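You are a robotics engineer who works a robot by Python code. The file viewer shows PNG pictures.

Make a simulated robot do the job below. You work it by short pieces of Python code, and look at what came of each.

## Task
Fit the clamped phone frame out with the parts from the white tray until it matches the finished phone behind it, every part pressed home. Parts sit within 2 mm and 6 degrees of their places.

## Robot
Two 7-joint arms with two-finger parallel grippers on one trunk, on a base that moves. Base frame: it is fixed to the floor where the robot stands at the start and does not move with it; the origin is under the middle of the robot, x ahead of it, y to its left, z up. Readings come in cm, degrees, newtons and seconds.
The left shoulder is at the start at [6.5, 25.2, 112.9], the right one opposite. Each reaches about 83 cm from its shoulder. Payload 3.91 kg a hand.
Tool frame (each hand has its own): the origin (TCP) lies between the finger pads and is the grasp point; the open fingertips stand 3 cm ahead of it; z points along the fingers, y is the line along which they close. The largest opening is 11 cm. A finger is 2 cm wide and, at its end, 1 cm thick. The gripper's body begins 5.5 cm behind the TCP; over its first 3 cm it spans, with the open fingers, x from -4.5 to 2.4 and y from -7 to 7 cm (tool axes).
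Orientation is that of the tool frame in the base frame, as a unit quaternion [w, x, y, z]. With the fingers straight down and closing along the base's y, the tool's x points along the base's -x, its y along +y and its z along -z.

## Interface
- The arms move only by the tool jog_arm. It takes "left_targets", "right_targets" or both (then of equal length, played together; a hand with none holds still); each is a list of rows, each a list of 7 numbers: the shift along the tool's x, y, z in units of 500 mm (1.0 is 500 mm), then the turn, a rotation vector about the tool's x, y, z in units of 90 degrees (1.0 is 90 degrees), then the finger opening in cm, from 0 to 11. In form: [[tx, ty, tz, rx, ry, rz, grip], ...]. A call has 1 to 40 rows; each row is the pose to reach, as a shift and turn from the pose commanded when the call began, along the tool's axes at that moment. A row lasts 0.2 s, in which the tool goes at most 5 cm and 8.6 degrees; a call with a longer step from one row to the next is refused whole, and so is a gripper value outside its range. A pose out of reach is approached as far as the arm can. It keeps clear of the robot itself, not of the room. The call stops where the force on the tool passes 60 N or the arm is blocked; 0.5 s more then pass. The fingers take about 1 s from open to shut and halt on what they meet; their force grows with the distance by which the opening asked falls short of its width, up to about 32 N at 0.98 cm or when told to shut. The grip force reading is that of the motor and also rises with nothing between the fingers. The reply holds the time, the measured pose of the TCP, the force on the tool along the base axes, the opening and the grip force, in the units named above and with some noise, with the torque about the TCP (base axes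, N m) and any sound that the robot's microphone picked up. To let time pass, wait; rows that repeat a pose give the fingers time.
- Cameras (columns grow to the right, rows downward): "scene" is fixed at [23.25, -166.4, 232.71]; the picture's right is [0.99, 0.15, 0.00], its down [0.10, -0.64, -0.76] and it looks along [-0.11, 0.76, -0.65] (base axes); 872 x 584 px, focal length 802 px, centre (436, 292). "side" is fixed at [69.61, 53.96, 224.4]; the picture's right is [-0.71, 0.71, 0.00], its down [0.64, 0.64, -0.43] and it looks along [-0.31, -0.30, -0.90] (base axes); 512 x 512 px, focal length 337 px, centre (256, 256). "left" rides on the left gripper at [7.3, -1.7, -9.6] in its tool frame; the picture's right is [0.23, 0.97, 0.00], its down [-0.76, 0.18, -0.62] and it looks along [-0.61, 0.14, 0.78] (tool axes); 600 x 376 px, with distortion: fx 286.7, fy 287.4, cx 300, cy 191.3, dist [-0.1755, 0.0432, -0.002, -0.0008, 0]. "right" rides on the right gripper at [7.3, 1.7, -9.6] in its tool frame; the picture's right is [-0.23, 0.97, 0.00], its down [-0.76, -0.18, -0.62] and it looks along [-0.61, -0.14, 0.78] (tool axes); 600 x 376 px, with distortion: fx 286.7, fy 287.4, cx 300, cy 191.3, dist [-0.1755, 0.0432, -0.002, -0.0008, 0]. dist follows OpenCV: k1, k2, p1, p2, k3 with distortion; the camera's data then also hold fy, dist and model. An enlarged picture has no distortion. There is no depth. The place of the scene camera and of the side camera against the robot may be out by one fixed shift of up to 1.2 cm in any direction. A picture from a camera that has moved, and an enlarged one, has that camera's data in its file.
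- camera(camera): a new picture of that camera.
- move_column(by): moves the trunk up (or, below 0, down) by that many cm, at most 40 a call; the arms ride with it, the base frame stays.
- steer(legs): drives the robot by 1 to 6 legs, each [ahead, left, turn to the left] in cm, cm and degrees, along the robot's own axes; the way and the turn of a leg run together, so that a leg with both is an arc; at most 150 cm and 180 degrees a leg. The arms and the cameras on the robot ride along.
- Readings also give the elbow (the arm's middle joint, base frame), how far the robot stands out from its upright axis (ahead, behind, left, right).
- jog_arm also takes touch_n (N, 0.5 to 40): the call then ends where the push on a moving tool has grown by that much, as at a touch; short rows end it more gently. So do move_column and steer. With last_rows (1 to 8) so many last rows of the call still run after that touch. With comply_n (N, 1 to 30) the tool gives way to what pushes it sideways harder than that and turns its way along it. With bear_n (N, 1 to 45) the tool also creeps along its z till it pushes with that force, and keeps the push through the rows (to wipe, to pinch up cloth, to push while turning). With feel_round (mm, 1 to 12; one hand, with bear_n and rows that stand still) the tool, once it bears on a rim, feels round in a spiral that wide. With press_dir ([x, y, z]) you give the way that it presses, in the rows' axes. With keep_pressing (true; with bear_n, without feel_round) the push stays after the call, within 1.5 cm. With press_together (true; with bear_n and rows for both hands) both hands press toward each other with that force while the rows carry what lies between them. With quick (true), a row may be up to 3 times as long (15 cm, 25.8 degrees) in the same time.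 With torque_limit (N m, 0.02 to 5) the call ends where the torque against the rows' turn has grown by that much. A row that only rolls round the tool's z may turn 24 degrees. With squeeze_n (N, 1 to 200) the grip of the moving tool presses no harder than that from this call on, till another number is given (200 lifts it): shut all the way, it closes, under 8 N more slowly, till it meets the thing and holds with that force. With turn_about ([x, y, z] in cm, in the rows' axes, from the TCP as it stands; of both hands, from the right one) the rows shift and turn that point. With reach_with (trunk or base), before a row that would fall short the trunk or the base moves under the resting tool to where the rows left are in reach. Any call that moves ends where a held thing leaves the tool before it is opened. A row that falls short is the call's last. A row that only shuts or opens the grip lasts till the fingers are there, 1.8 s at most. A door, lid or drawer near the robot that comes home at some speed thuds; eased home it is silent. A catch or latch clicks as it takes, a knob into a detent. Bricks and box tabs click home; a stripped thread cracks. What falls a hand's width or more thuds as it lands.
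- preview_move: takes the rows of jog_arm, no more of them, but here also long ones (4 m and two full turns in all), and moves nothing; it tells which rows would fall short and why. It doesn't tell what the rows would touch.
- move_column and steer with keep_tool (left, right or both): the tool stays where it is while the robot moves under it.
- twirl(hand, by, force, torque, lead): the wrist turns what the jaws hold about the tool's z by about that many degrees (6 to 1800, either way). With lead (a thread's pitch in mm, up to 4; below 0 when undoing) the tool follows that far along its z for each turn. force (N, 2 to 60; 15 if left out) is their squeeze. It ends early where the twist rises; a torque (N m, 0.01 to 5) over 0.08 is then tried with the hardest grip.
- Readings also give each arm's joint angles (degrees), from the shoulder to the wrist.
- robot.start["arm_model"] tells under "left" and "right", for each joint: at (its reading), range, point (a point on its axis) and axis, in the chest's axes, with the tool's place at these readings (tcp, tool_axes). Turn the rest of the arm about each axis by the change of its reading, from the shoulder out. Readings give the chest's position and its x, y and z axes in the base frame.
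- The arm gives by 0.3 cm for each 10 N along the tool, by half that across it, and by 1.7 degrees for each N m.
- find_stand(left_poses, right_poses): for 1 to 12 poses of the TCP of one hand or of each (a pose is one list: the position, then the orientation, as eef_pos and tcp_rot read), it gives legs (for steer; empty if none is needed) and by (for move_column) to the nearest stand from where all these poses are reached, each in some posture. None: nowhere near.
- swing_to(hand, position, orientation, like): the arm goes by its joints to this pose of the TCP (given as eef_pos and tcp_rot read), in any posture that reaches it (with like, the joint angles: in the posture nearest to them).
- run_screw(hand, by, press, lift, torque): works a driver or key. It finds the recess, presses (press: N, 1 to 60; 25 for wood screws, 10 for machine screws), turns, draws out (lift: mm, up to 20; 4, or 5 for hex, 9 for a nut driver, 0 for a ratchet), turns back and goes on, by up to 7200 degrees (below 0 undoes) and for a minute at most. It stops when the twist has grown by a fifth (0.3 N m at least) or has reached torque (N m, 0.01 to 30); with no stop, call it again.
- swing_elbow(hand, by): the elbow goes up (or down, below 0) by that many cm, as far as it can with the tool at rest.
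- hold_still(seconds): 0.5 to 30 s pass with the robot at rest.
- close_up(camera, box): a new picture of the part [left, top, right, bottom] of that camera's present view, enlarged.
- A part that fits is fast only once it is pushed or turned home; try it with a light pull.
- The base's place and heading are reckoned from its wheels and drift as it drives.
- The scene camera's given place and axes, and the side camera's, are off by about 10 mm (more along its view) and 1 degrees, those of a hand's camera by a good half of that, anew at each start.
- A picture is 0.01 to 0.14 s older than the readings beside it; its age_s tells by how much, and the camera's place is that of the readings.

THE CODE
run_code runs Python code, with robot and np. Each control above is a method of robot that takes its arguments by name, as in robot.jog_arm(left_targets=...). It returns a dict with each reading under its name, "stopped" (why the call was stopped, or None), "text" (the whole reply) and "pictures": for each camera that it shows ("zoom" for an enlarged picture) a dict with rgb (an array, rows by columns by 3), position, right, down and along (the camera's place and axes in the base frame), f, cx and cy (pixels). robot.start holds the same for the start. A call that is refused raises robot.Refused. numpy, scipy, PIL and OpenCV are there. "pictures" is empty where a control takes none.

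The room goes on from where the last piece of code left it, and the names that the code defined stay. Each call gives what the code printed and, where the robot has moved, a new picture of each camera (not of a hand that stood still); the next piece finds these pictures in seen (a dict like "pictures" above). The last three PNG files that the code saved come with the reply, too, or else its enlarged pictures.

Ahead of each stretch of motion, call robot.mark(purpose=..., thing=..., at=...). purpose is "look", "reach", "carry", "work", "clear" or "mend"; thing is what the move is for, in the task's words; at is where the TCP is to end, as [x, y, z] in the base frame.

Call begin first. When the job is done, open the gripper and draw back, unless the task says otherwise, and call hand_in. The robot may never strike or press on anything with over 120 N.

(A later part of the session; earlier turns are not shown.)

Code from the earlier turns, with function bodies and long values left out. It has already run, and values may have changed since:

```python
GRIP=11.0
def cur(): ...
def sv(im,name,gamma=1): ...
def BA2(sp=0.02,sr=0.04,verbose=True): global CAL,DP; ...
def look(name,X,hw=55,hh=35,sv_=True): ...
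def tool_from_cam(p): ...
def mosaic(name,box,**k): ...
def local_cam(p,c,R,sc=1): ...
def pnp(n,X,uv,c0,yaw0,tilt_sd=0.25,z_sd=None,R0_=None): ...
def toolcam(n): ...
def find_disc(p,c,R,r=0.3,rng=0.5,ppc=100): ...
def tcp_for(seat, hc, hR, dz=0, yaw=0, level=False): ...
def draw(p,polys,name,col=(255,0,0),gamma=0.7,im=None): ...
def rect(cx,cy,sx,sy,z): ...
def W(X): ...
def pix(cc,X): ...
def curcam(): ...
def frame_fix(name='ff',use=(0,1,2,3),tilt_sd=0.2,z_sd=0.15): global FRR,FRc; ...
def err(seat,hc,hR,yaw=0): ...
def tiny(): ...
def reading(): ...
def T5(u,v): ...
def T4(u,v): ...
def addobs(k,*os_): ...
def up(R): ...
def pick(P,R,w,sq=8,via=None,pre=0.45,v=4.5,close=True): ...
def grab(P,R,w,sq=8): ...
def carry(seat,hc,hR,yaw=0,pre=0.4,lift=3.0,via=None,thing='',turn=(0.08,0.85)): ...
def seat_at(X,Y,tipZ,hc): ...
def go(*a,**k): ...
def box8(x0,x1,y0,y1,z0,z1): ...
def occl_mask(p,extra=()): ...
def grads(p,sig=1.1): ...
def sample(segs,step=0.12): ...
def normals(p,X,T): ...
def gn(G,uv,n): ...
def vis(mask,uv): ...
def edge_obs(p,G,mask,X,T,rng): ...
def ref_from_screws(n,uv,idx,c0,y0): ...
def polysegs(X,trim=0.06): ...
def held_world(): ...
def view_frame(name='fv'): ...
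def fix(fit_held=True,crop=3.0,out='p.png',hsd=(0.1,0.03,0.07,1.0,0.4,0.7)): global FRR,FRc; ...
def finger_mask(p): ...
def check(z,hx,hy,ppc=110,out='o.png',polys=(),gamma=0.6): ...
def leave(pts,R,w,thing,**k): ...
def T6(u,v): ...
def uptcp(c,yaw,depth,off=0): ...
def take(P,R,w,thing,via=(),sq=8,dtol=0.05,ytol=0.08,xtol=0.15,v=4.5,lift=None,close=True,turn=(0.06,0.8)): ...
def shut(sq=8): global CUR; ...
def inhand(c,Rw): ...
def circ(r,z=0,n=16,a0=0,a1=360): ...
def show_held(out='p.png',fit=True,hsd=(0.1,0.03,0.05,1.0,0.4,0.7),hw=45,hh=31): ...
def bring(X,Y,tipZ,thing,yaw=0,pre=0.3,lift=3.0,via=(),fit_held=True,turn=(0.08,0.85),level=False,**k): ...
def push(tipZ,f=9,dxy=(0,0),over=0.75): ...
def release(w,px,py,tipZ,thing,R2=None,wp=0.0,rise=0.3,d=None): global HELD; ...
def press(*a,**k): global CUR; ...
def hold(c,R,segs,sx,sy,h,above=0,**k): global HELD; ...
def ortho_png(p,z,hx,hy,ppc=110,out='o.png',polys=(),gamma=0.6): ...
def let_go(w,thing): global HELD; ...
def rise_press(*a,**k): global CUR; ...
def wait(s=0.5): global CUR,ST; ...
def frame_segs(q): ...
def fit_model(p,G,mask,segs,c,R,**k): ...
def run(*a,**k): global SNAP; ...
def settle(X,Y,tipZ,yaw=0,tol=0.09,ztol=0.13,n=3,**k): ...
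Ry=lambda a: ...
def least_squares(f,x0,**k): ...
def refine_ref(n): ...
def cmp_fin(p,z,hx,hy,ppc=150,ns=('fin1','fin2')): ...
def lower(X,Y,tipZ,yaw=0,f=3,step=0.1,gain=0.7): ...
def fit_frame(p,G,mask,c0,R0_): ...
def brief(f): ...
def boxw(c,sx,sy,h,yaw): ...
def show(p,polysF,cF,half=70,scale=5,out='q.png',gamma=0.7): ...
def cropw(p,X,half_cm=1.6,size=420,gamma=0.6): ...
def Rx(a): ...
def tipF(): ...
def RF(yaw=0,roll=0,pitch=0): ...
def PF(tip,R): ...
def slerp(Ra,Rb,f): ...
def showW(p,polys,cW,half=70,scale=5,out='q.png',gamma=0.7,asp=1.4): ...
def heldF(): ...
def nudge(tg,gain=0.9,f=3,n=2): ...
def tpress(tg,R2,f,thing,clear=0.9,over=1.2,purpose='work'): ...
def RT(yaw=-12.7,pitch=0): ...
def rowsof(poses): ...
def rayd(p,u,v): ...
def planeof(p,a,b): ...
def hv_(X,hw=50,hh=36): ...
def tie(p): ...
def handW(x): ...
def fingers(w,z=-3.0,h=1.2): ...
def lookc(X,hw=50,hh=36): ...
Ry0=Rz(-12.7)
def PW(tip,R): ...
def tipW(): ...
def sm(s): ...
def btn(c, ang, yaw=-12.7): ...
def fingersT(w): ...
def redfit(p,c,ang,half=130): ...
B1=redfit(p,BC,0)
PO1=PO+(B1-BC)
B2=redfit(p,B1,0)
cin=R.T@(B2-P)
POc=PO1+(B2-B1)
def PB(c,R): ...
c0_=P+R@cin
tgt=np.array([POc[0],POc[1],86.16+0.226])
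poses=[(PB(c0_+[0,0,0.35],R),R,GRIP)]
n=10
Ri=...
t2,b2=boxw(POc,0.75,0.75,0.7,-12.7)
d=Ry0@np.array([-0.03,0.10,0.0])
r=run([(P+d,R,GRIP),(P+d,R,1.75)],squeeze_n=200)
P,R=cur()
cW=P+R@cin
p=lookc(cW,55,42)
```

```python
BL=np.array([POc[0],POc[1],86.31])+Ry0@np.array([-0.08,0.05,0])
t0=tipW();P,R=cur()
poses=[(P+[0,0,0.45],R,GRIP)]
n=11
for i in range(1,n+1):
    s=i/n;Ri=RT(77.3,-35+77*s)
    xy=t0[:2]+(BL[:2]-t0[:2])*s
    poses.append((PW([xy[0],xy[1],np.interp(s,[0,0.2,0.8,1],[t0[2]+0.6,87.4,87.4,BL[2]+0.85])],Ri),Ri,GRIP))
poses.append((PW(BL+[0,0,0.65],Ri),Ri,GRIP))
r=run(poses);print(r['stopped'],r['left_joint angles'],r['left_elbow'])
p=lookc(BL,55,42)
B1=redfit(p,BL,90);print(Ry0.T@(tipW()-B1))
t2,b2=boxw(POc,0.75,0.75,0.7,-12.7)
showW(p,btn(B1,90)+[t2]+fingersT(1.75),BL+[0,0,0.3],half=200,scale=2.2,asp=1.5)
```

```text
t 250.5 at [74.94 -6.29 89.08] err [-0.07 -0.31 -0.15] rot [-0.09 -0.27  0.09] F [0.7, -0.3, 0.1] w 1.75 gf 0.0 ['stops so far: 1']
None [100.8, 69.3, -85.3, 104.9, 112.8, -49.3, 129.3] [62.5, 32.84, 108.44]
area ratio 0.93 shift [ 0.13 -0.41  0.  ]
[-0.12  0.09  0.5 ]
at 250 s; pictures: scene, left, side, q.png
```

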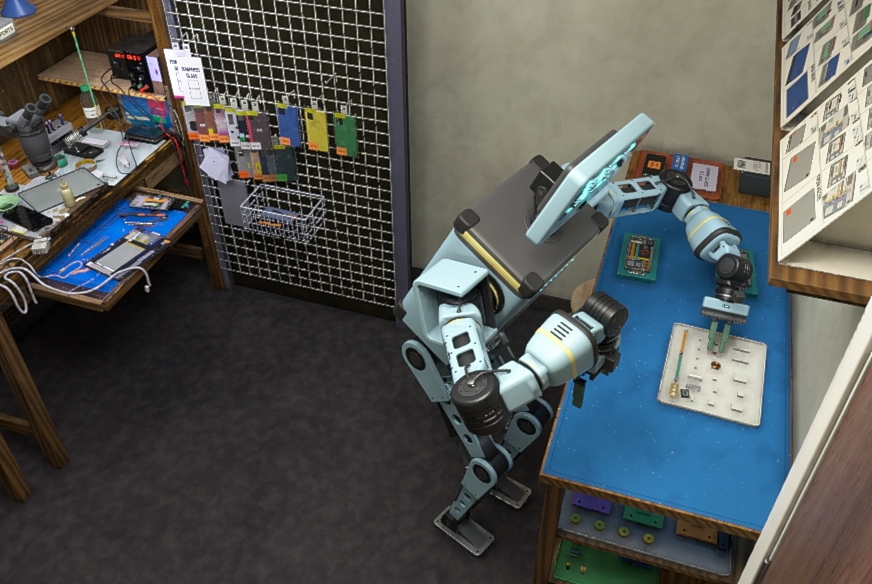

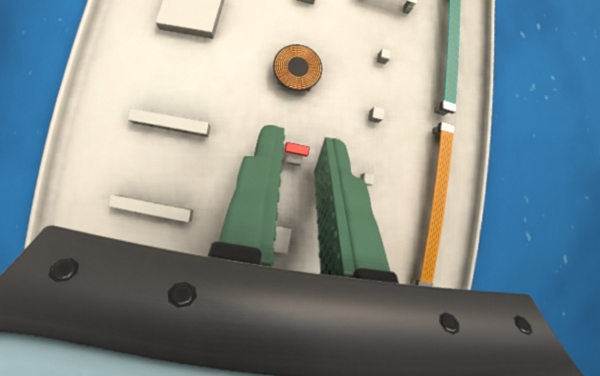

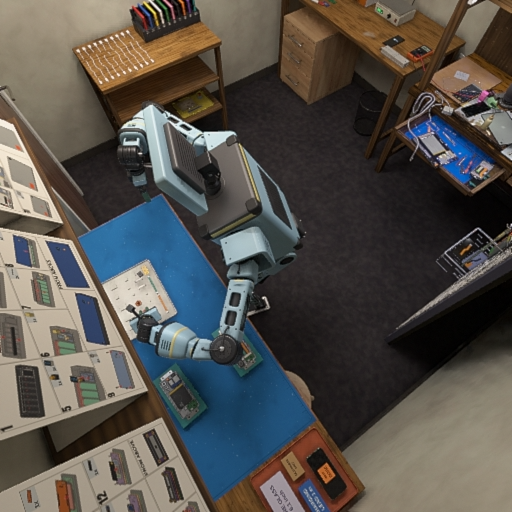

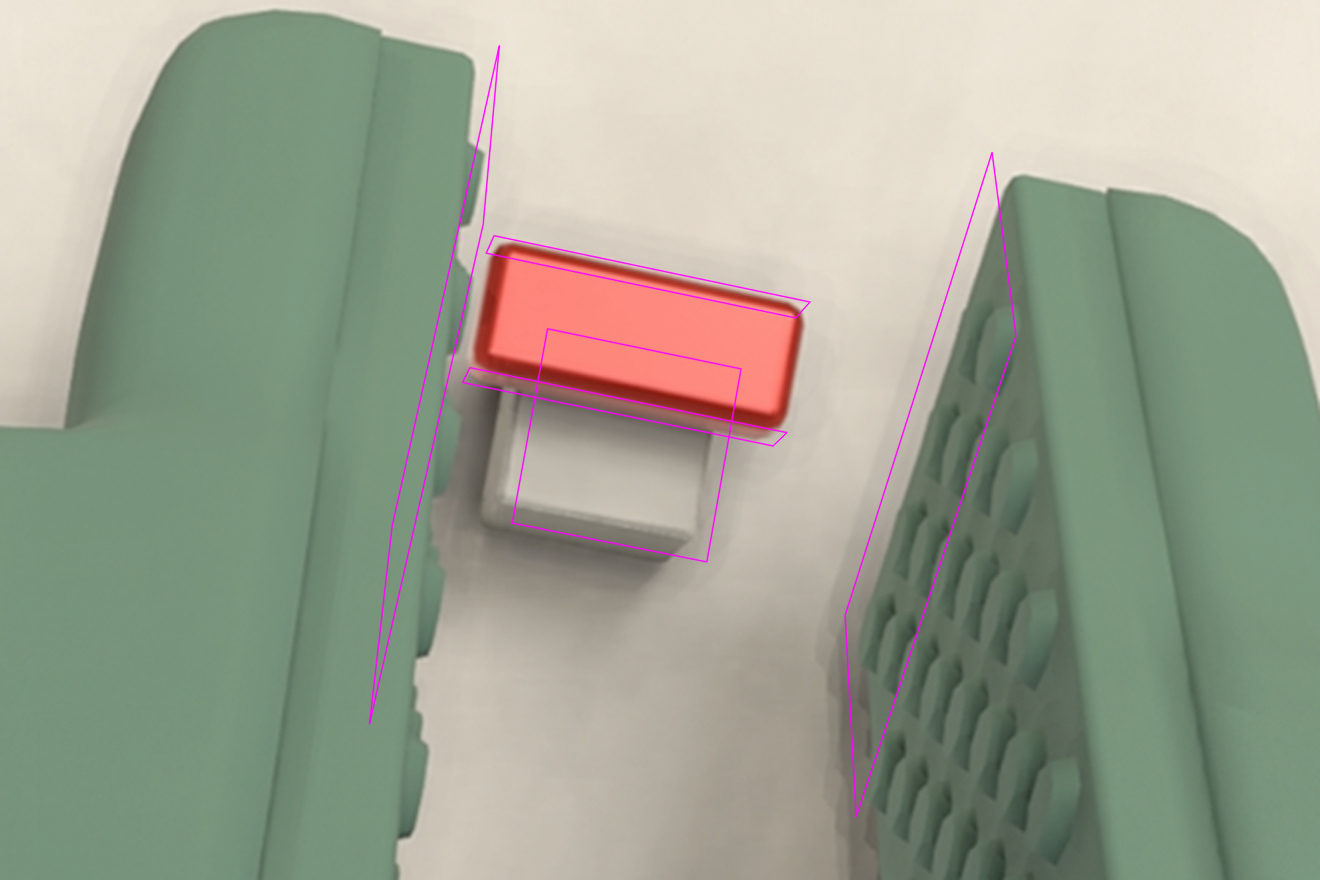

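```python
P,R=cur();d=B1+[0,0,0.02]-tipW();R2=RT(77.3,42)
r=run([(P+d*np.array([0.9,0.9,f]),R2,GRIP) for f in (0.3,0.7,1.0)],touch_n=2.5)
p=lookc(B1,55,42)
B2=redfit(p,B1,90);print(Ry0.T@(tipW()-B2))
PO2=B2+Ry0@np.array([0.02,0.28,-0.15])
t2,b2=boxw(PO2,0.75,0.75,0.7,-12.7)
showW(p,btn(B2,90)+[t2]+fingersT(1.75),B2,half=200,scale=2.2,asp=1.5)
```

```text
t 251.4 at [75.04 -6.12 88.57] err [ 0.01  0.26 -0.03] rot [ 0.04 -0.16  0.17] F [0.2, -0.1, -0.4] w 1.75 gf 0.2 ['stops so far: 1']
area ratio 0.93 shift [-0.09  0.09  0.  ]
[ 0.03  0.18 -0.02]
at 251 s; pictures: scene, left, side, q.png
```

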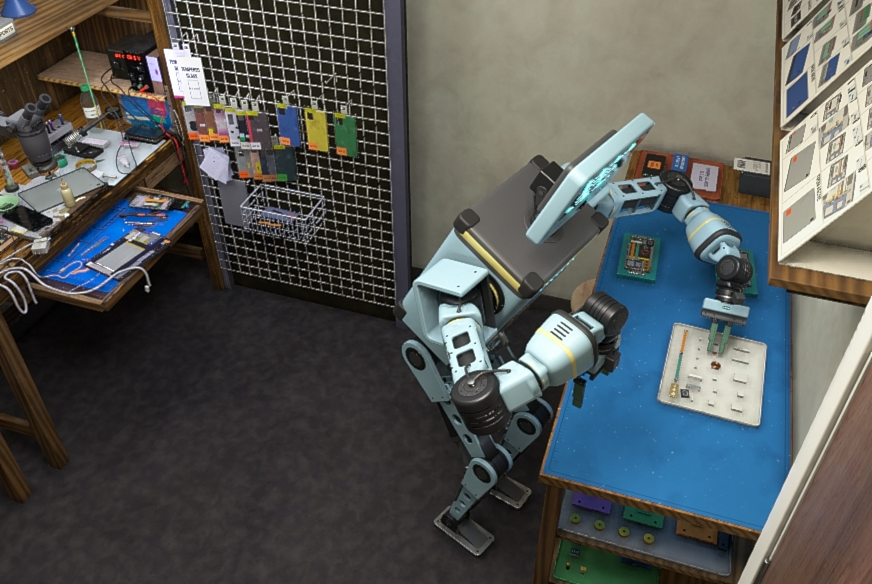

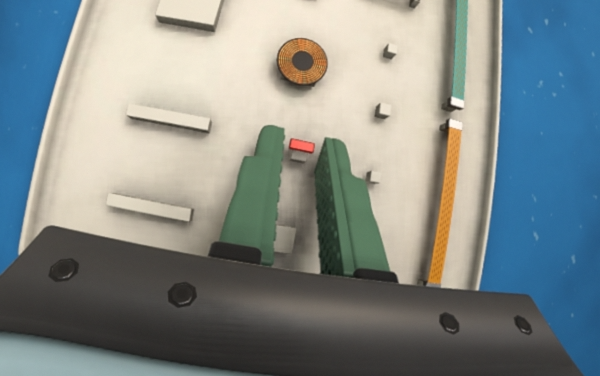

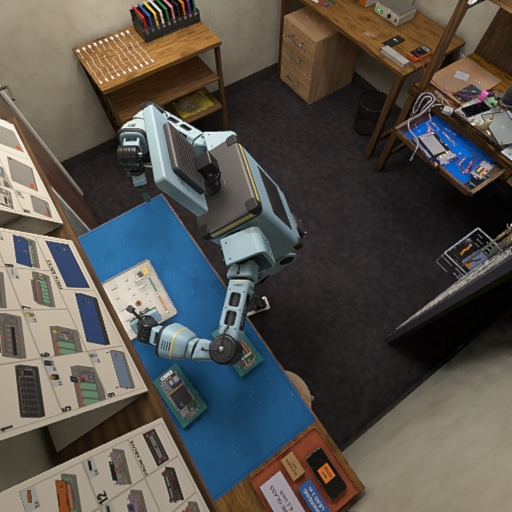

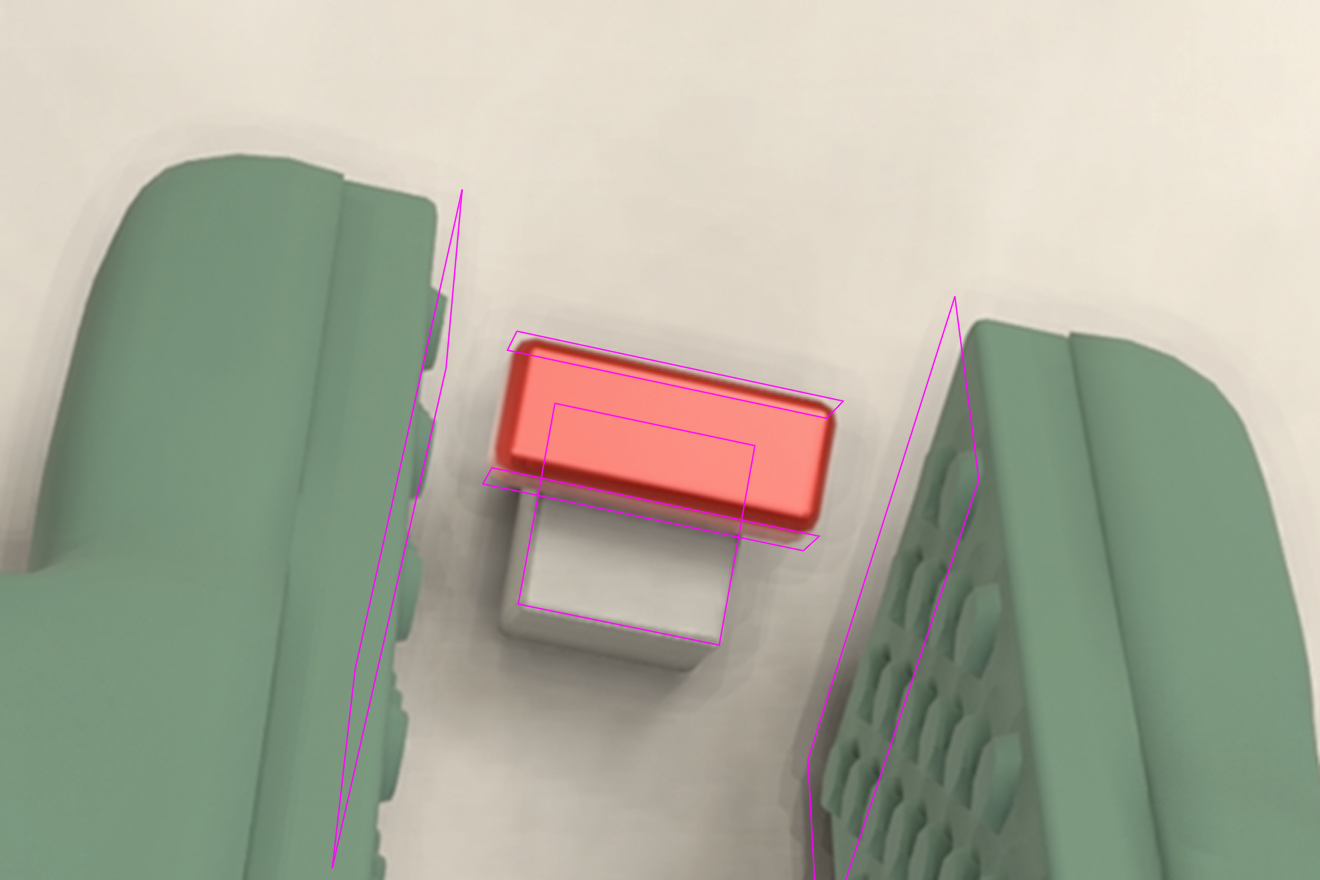

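```python
P,R=cur();d=Ry0@np.array([-0.02,-0.18,0.0])
r=run([(P+d,R,GRIP),(P+d,R,0.0)],squeeze_n=8)
p=lookc(B2,55,42)
B3=redfit(p,B2,90);print(Ry0.T@(tipW()-B3))
showW(p,btn(B3,90)+[t2]+fingersT(1.15),B2,half=150,scale=2.5,asp=1.5)
```

```text
t 252.5 at [74.96 -6.37 88.59] err [-0.02 -0.07  0.02] rot [ 0.03 -0.02 -0.06] F [0.5, -0.3, 0.4] w 1.13 gf 12.3 ['stops so far: 1']
area ratio 0.86 shift [-0.06 -0.04  0.  ]
[ 0.06 -0.04  0.  ]
at 253 s; pictures: scene, left, side, q.png
```

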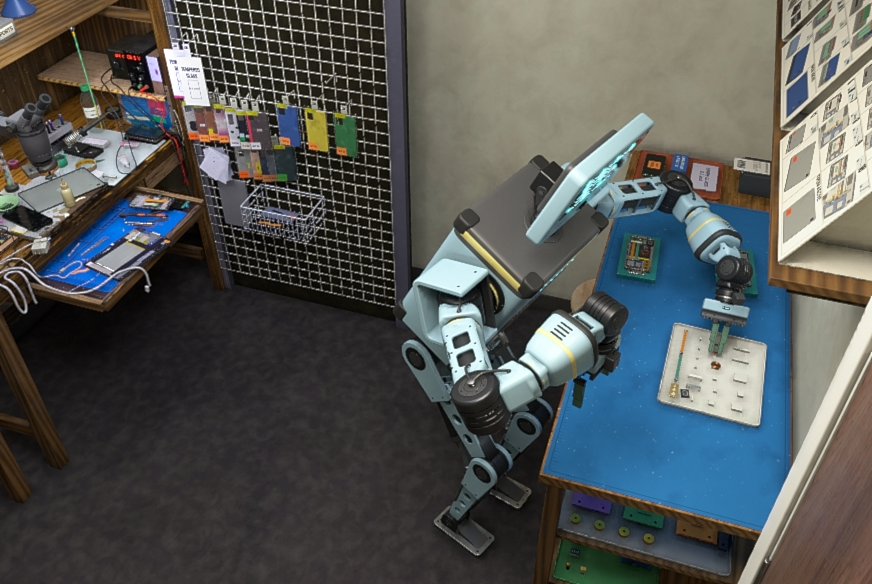

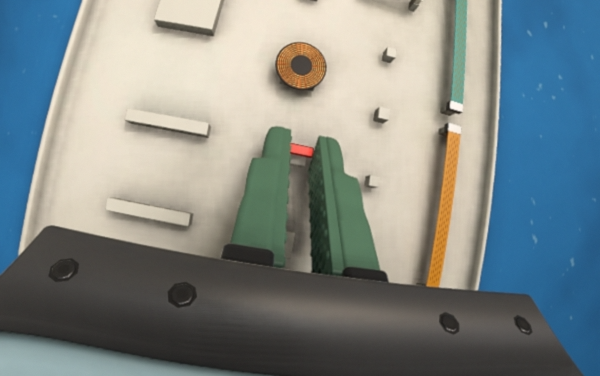

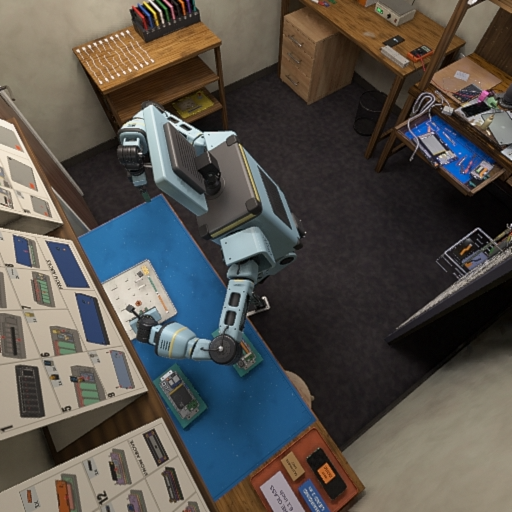

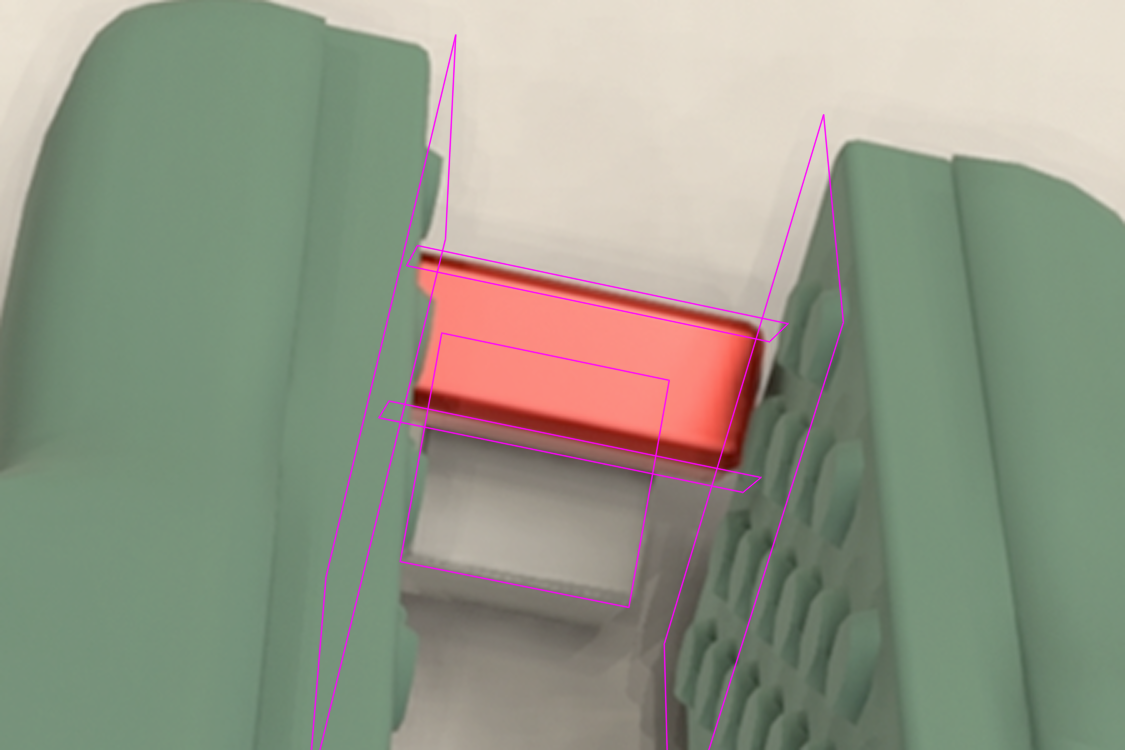

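```python
P,R=cur()
cin=R.T@(B3-P);cin[1]=0;print('centre in tool',cin)
c0_=P+R@cin
tgt=np.array([POc[0],POc[1],86.16+0.276])
aim=tgt+Ry0@np.array([0.04,0.2,0])
poses=[(PB(c0_+[0,0,0.4],R),R,GRIP)]
n=11
for i in range(1,n+1):
    s=i/n;Ri=RT(77.3,42-78*s)
    poses.append((PB(c0_+(aim-c0_)*s+[0,0,np.interp(s,[0,0.2,0.8,1],[0.55,0.8,0.75,0.65])],Ri),Ri,GRIP))
poses.append((PB(aim+[0,0,0.5],Ri),Ri,GRIP))
r=run(poses);print(r['stopped'],r['left_joint angles'],r['left_elbow'])
P,R=cur();cW=P+R@cin;print(Ry0.T@(cW-tgt))
p=lookc(cW,55,42)
t2,b2=boxw(POc,0.75,0.75,0.7,-12.7)
showW(p,btn(cW,168)+[t2,b2],cW-[0,0,0.4],half=150,scale=3,asp=1.5)
```

```text
centre in tool [-0.03  0.    3.03]
t 255.6 at [74.39 -9.56 89.46] err [0.08 0.06 0.08] rot [0.17 0.44 0.01] F [0.0, -0.5, 0.1] w 1.13 gf 12.3 ['stops so far: 1']
None [125.2, 25.2, -114.6, 86.8, 90.2, -104.4, 166.2] [68.41, 8.34, 115.28]
[0.09 0.28 0.59]
at 256 s; pictures: scene, left, side, q.png
```

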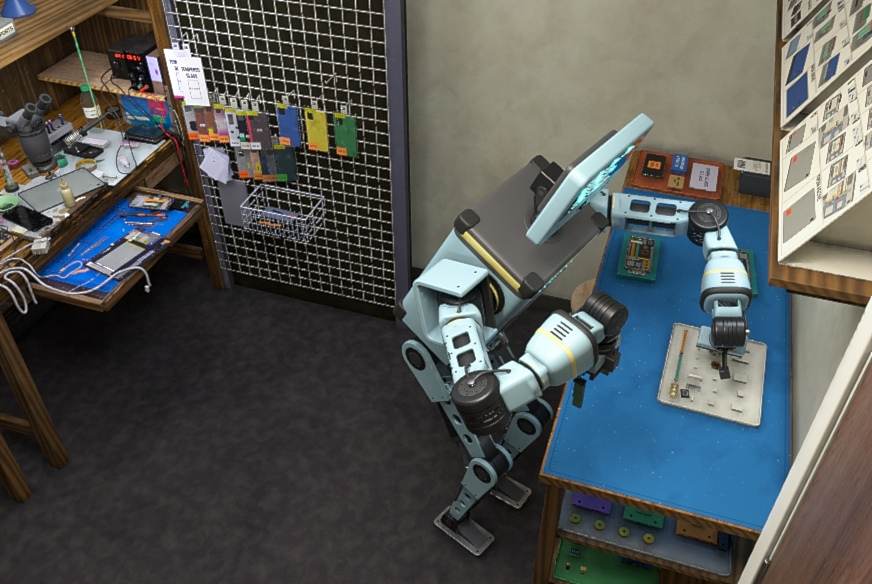

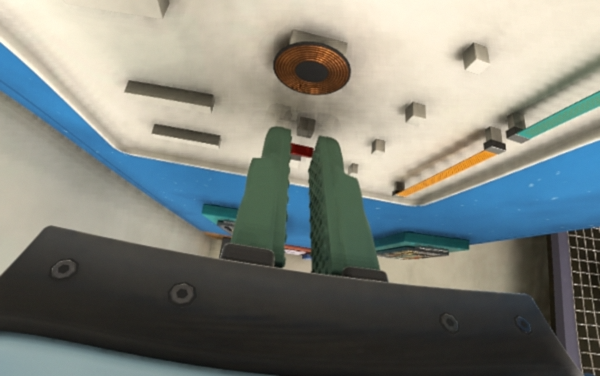

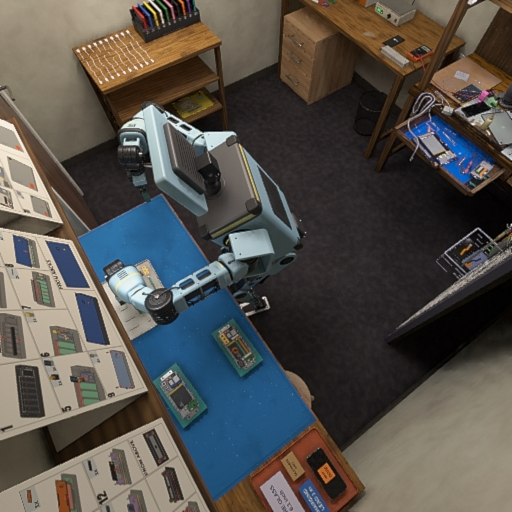

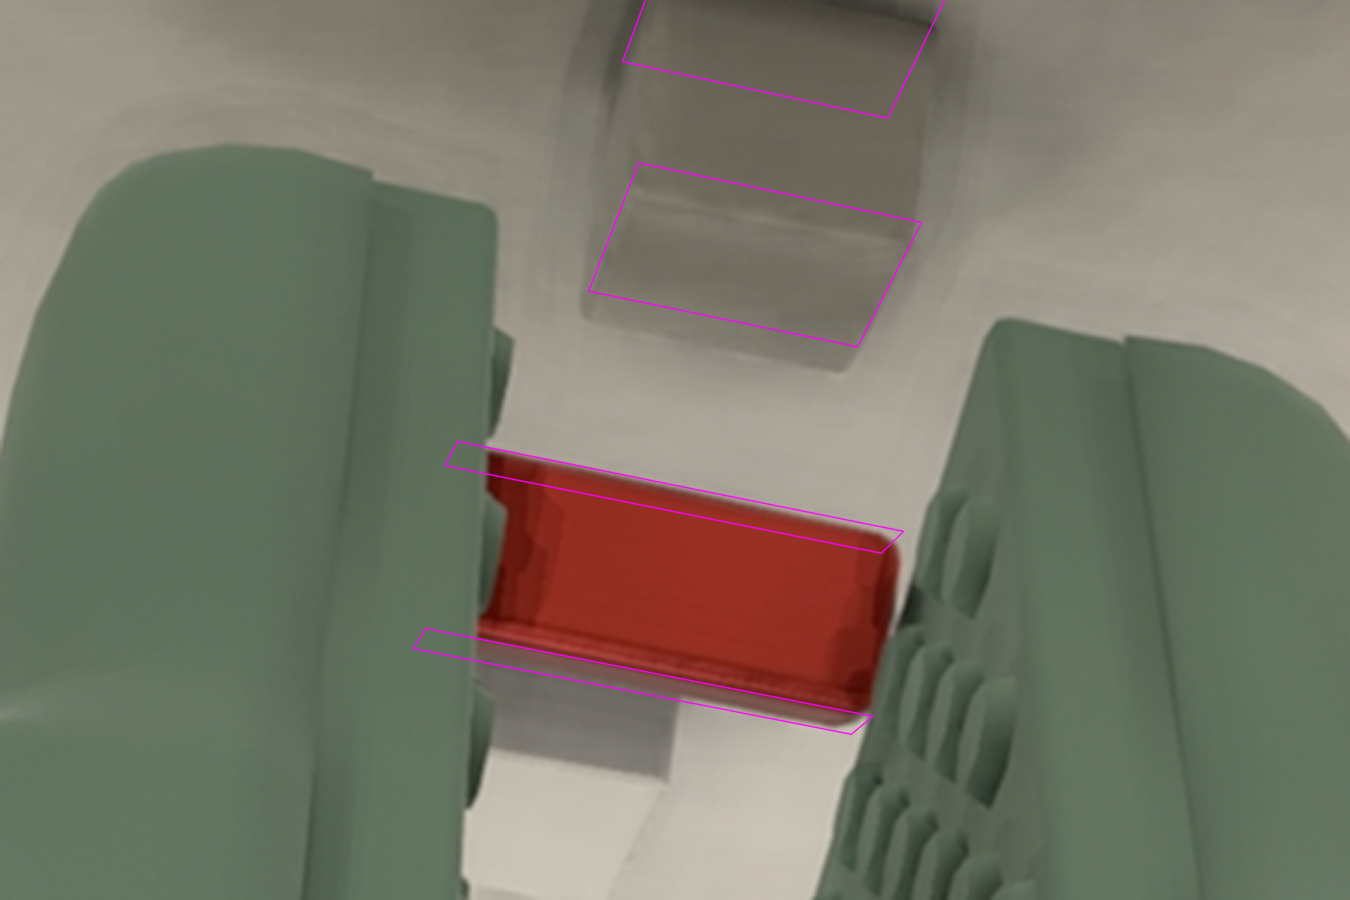

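```python
P,R=cur();d=Ry0@np.array([-0.06,0.0,0])
r=run([(P+d+[0,0,-z],R,GRIP) for z in (0.2,0.38,0.5,0.62,0.74,0.86)],touch_n=1.5)
P,R=cur();cW=P+R@cin;print(Ry0.T@(cW-tgt),r['stopped'])
p=lookc(cW,55,42)
showW(p,btn(cW,168)+[t2,b2],cW-[0,0,0.2],half=150,scale=3,asp=1.5,gamma=0.5)
```

```text
t 257.2 at [74.38 -9.7  88.89] err [ 0.04 -0.16  0.29] rot [-0.04  0.08 -0.06] F [-0.6, -0.2, -0.5] w 1.13 gf 12.6 ['stops so far: 1', 'stopped in row 6 (left hand): the force on the tool changed ']
[0.1  0.13 0.02] stopped in row 6 (left hand): the force on the tool changed by as much as was asked; the commanded pose now lies on the row's line, as far along as the tool got
at 257 s; pictures: scene, left, side, q.png
```

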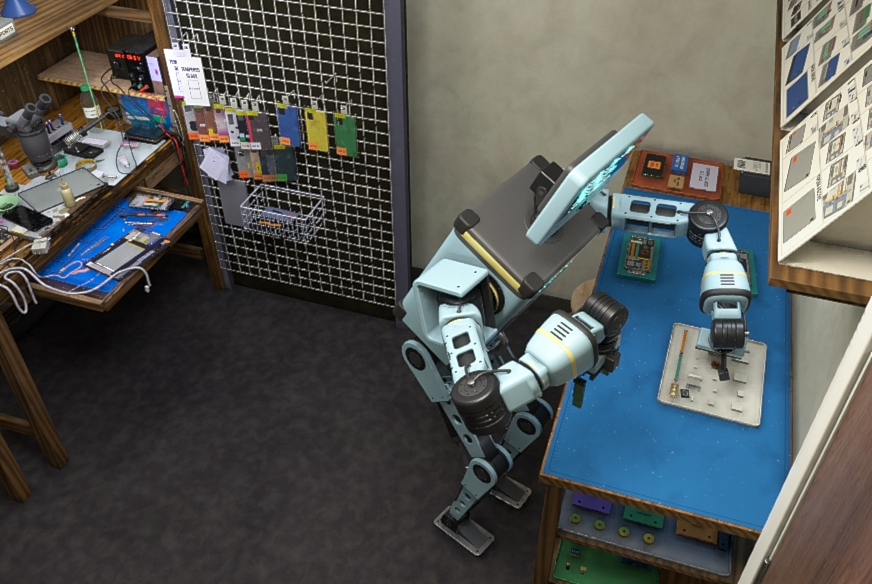

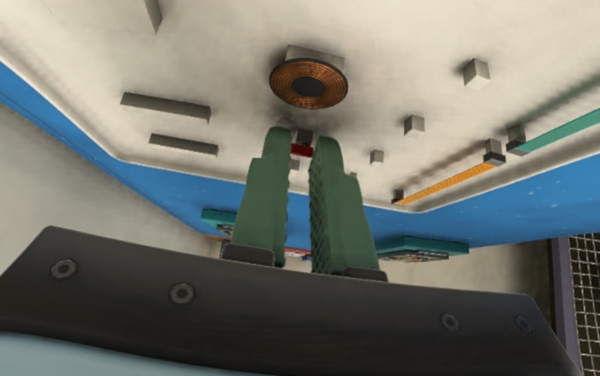

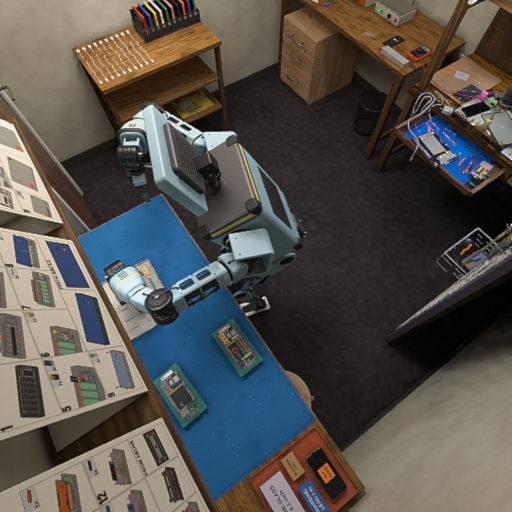

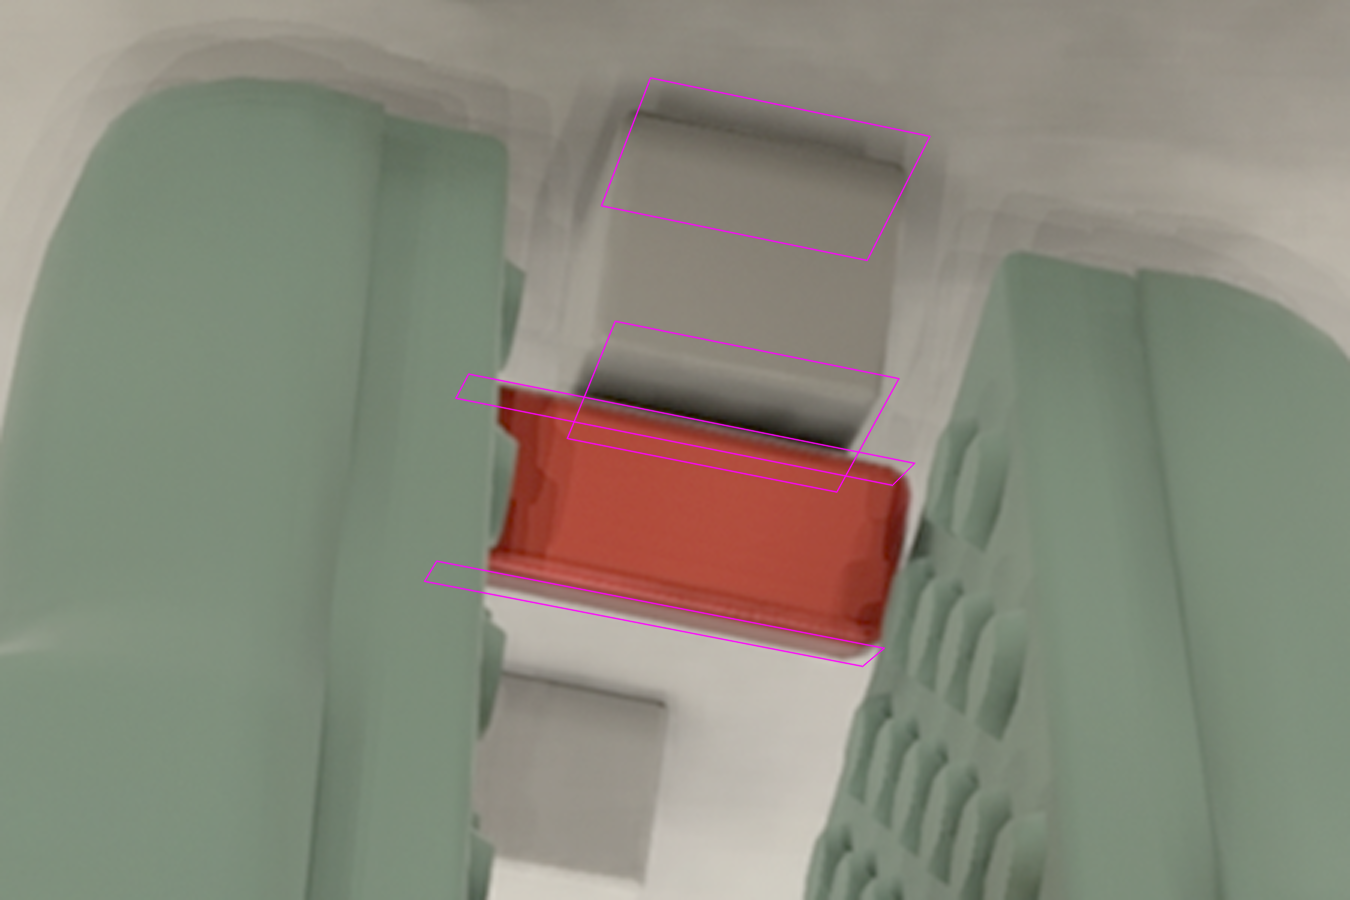

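```python
P,R=cur();d=Ry0@np.array([-0.02,0.22,0])
r=run([(P+d+[0,0,0.03],R,GRIP),(P+d+[0,0,-0.12],R,GRIP)])
P,R=cur();cW=P+R@cin;print(Ry0.T@(cW-tgt),r['stopped'])
p=lookc(cW,55,42)
showW(p,btn(cW,168)+[t2,b2],cW-[0,0,0.2],half=150,scale=3,asp=1.5,gamma=0.5)
```

```text
t 257.8 at [74.36 -9.4  88.87] err [-0.04  0.08  0.1 ] rot [-0.1  -0.11  0.02] F [0.1, -0.3, 2.7] w 1.13 gf 12.3 ['stops so far: 1']
[ 0.03  0.42 -0.  ] None
at 258 s; pictures: scene, side, q.png
```

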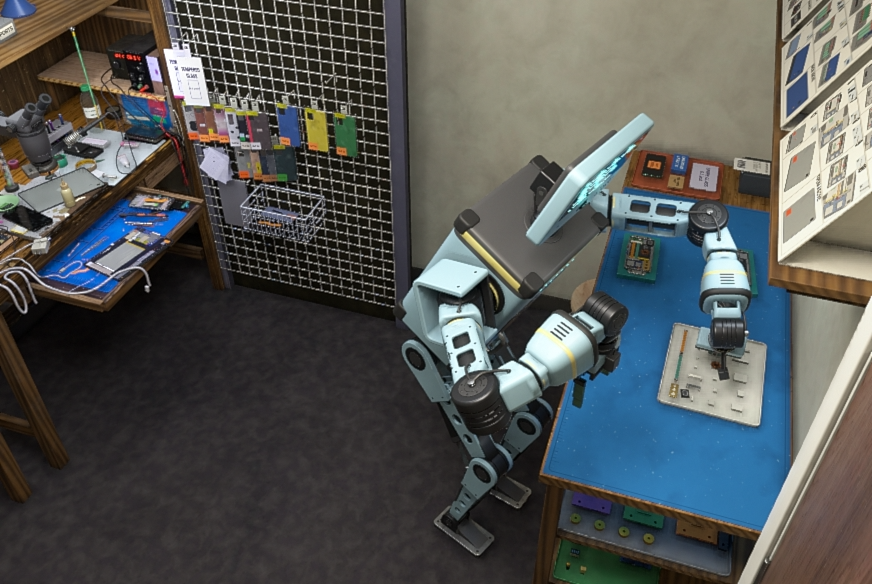

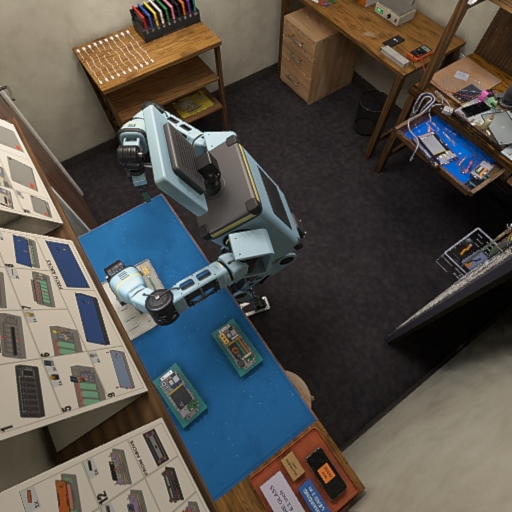

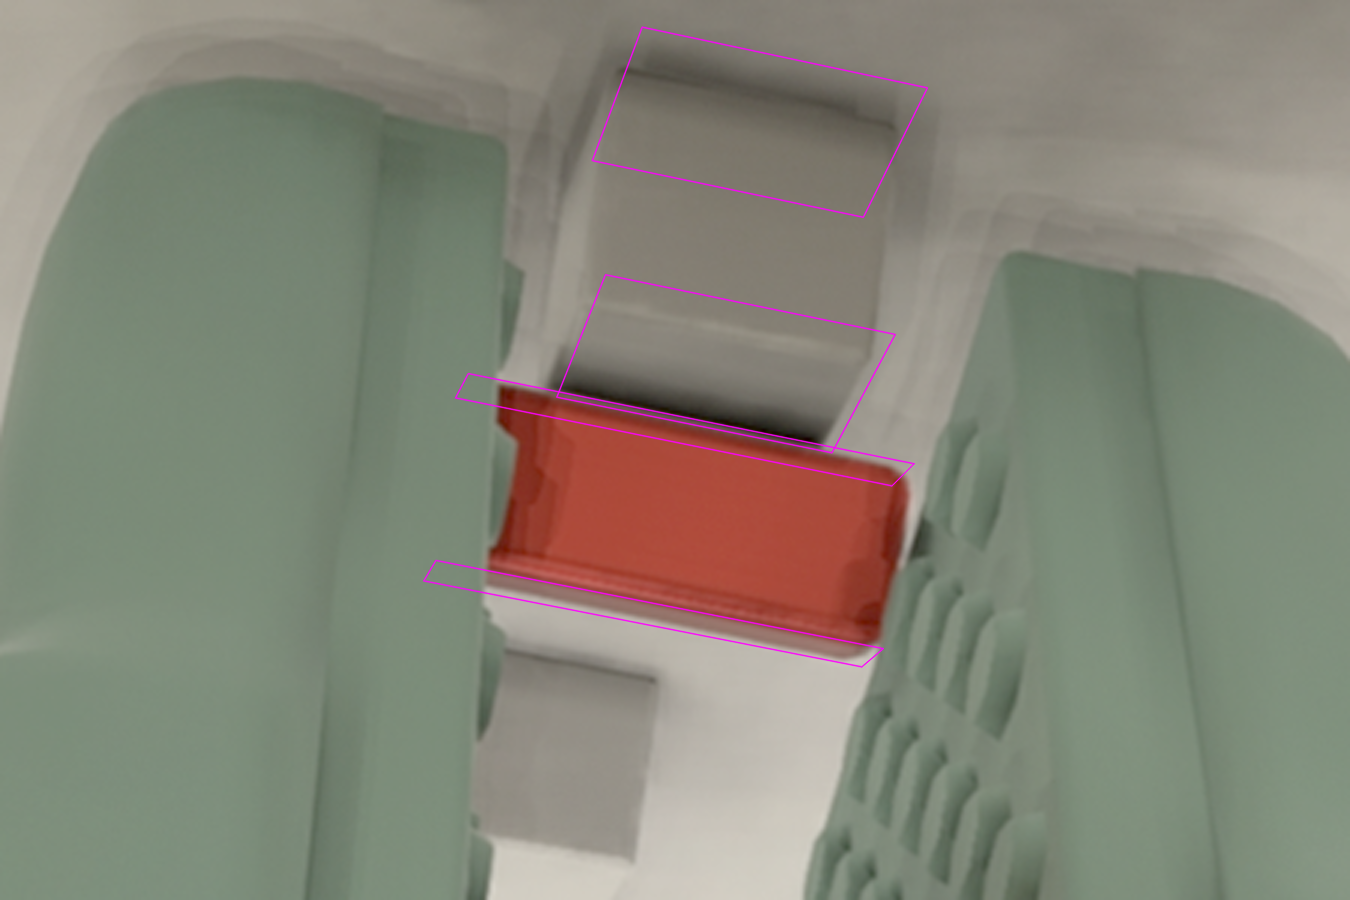

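```python
P,R=cur()
r=run([(P+[0,0,0.03],R,1.75)],squeeze_n=200)
P,R=cur();cW=P+R@cin
p=lookc(cW,55,42)
showW(p,btn(cW,180)+[t2,b2],cW-[0,0,0.2],half=150,scale=3,asp=1.5,gamma=0.5)
```

```text
t 258.4 at [74.26 -9.32 88.76] err [-0.11  0.09 -0.14] rot [ 0.05  0.02 -0.  ] F [0.3, -0.5, -0.1] w 1.76 gf 0.0 ['stops so far: 1']
at 258 s; pictures: scene, left, side, q.png
```

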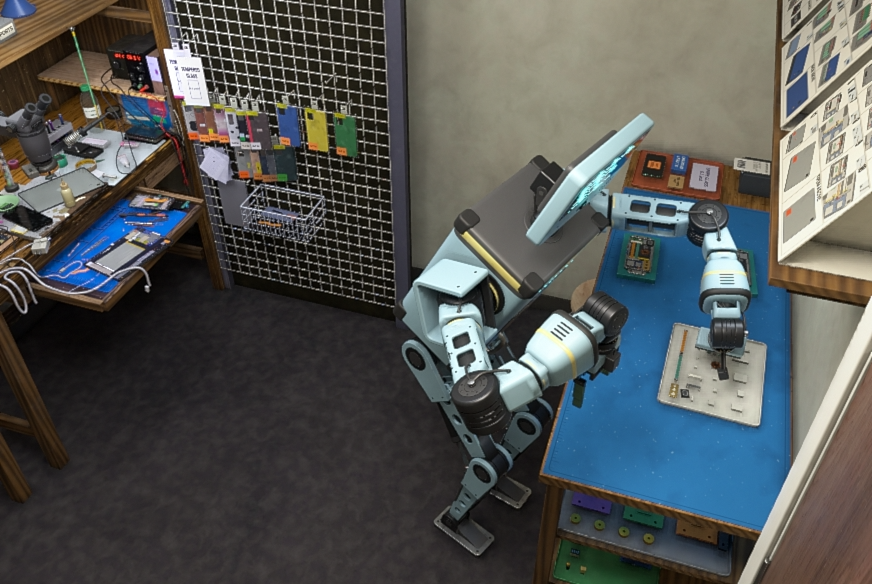

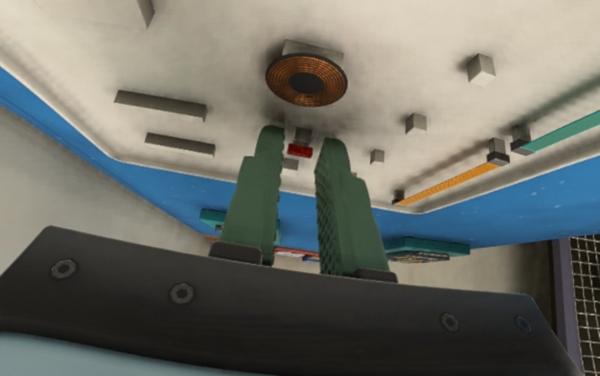

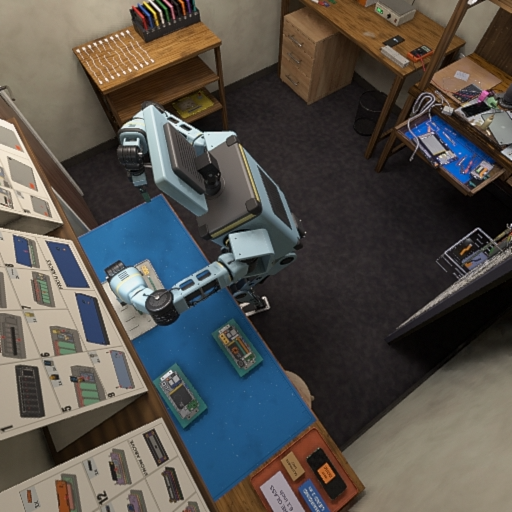

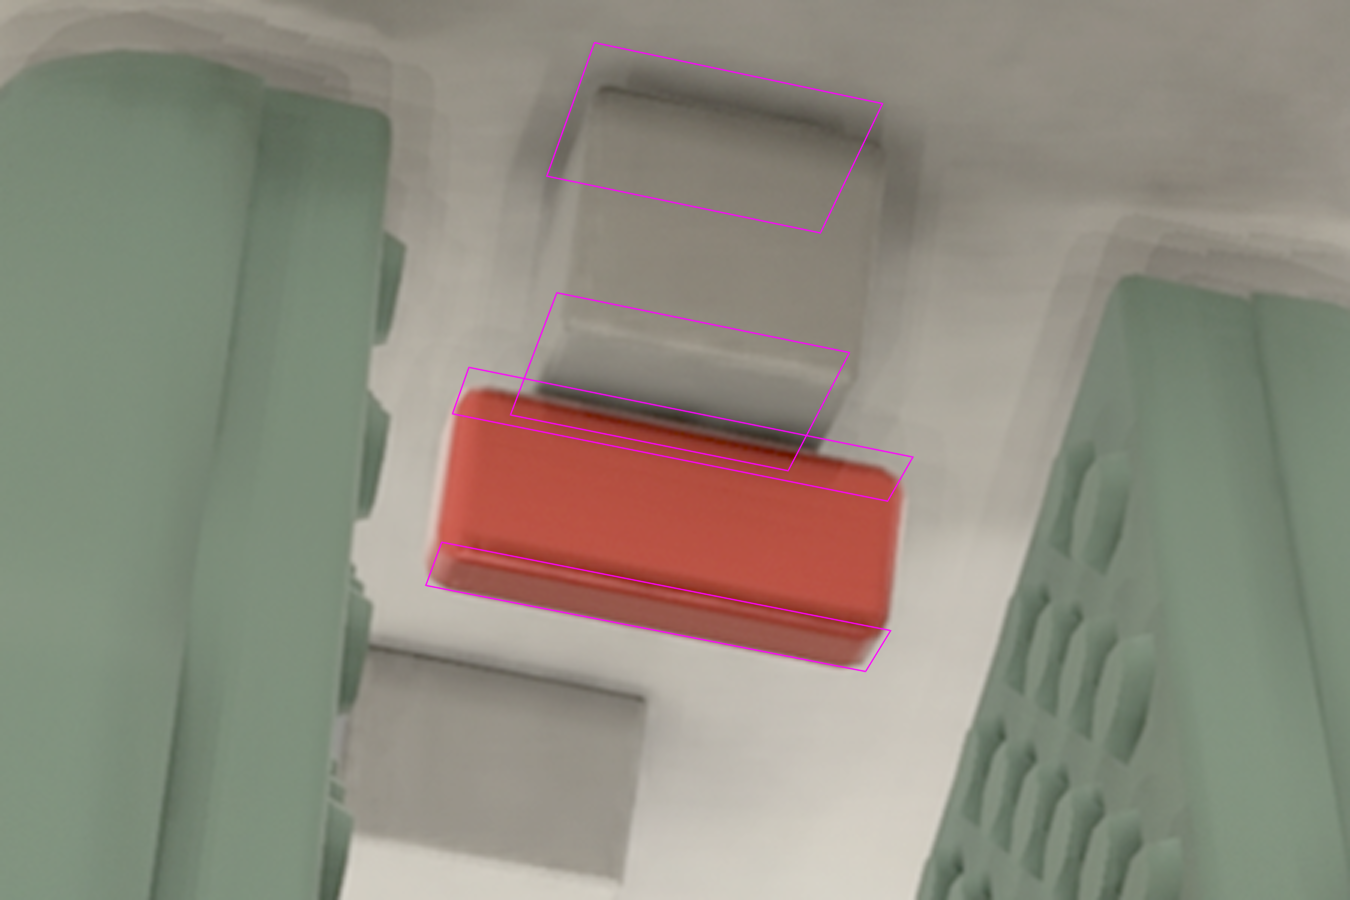

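```python
BS=np.array([POc[0],POc[1],86.41])+Ry0@np.array([0.03,0.15,0])
t0=tipW();P,R=cur()
poses=[(P+[0,0,0.45],R,GRIP)]
n=5
for i in range(1,n+1):
    s=i/n;Ri=RT(77.3,-36+36*s)
    xy=t0[:2]+(BS[:2]-t0[:2])*s
    poses.append((PW([xy[0],xy[1],np.interp(s,[0,0.3,1],[t0[2]+0.7,87.4,87.2])],Ri),Ri,GRIP))
poses.append((PW([BS[0],BS[1],87.0],Ri),Ri,GRIP))
robot.mark(purpose='mend',thing='red button',at=list(PW([BS[0],BS[1],86.53],Ri)))
r=run(poses);print(r['stopped'],r['left_joint angles'],r['left_elbow'])
p=lookc(BS,55,42)
B1=redfit(p,BS,0);print(Ry0.T@(tipW()-B1))
showW(p,btn(B1,0)+[t2]+fingersT(1.75),BS+[0,0,0.3],half=200,scale=2.2,asp=1.5)
```

```text
t 260.2 at [74.71 -8.07 90.17] err [ 0.03 -0.17  0.11] rot [-0.1  -0.34 -0.07] F [-0.6, 0.2, 0.1] w 1.76 gf 0.1 ['stops so far: 1']
None [124.3, 48.8, -104.1, 102.4, 91.8, -79.9, 160.2] [67.96, 21.87, 114.38]
area ratio 0.92 shift [-0.06  0.09  0.  ]
[ 0.14 -0.25  0.7 ]
at 260 s; pictures: scene, left, side, q.png
```

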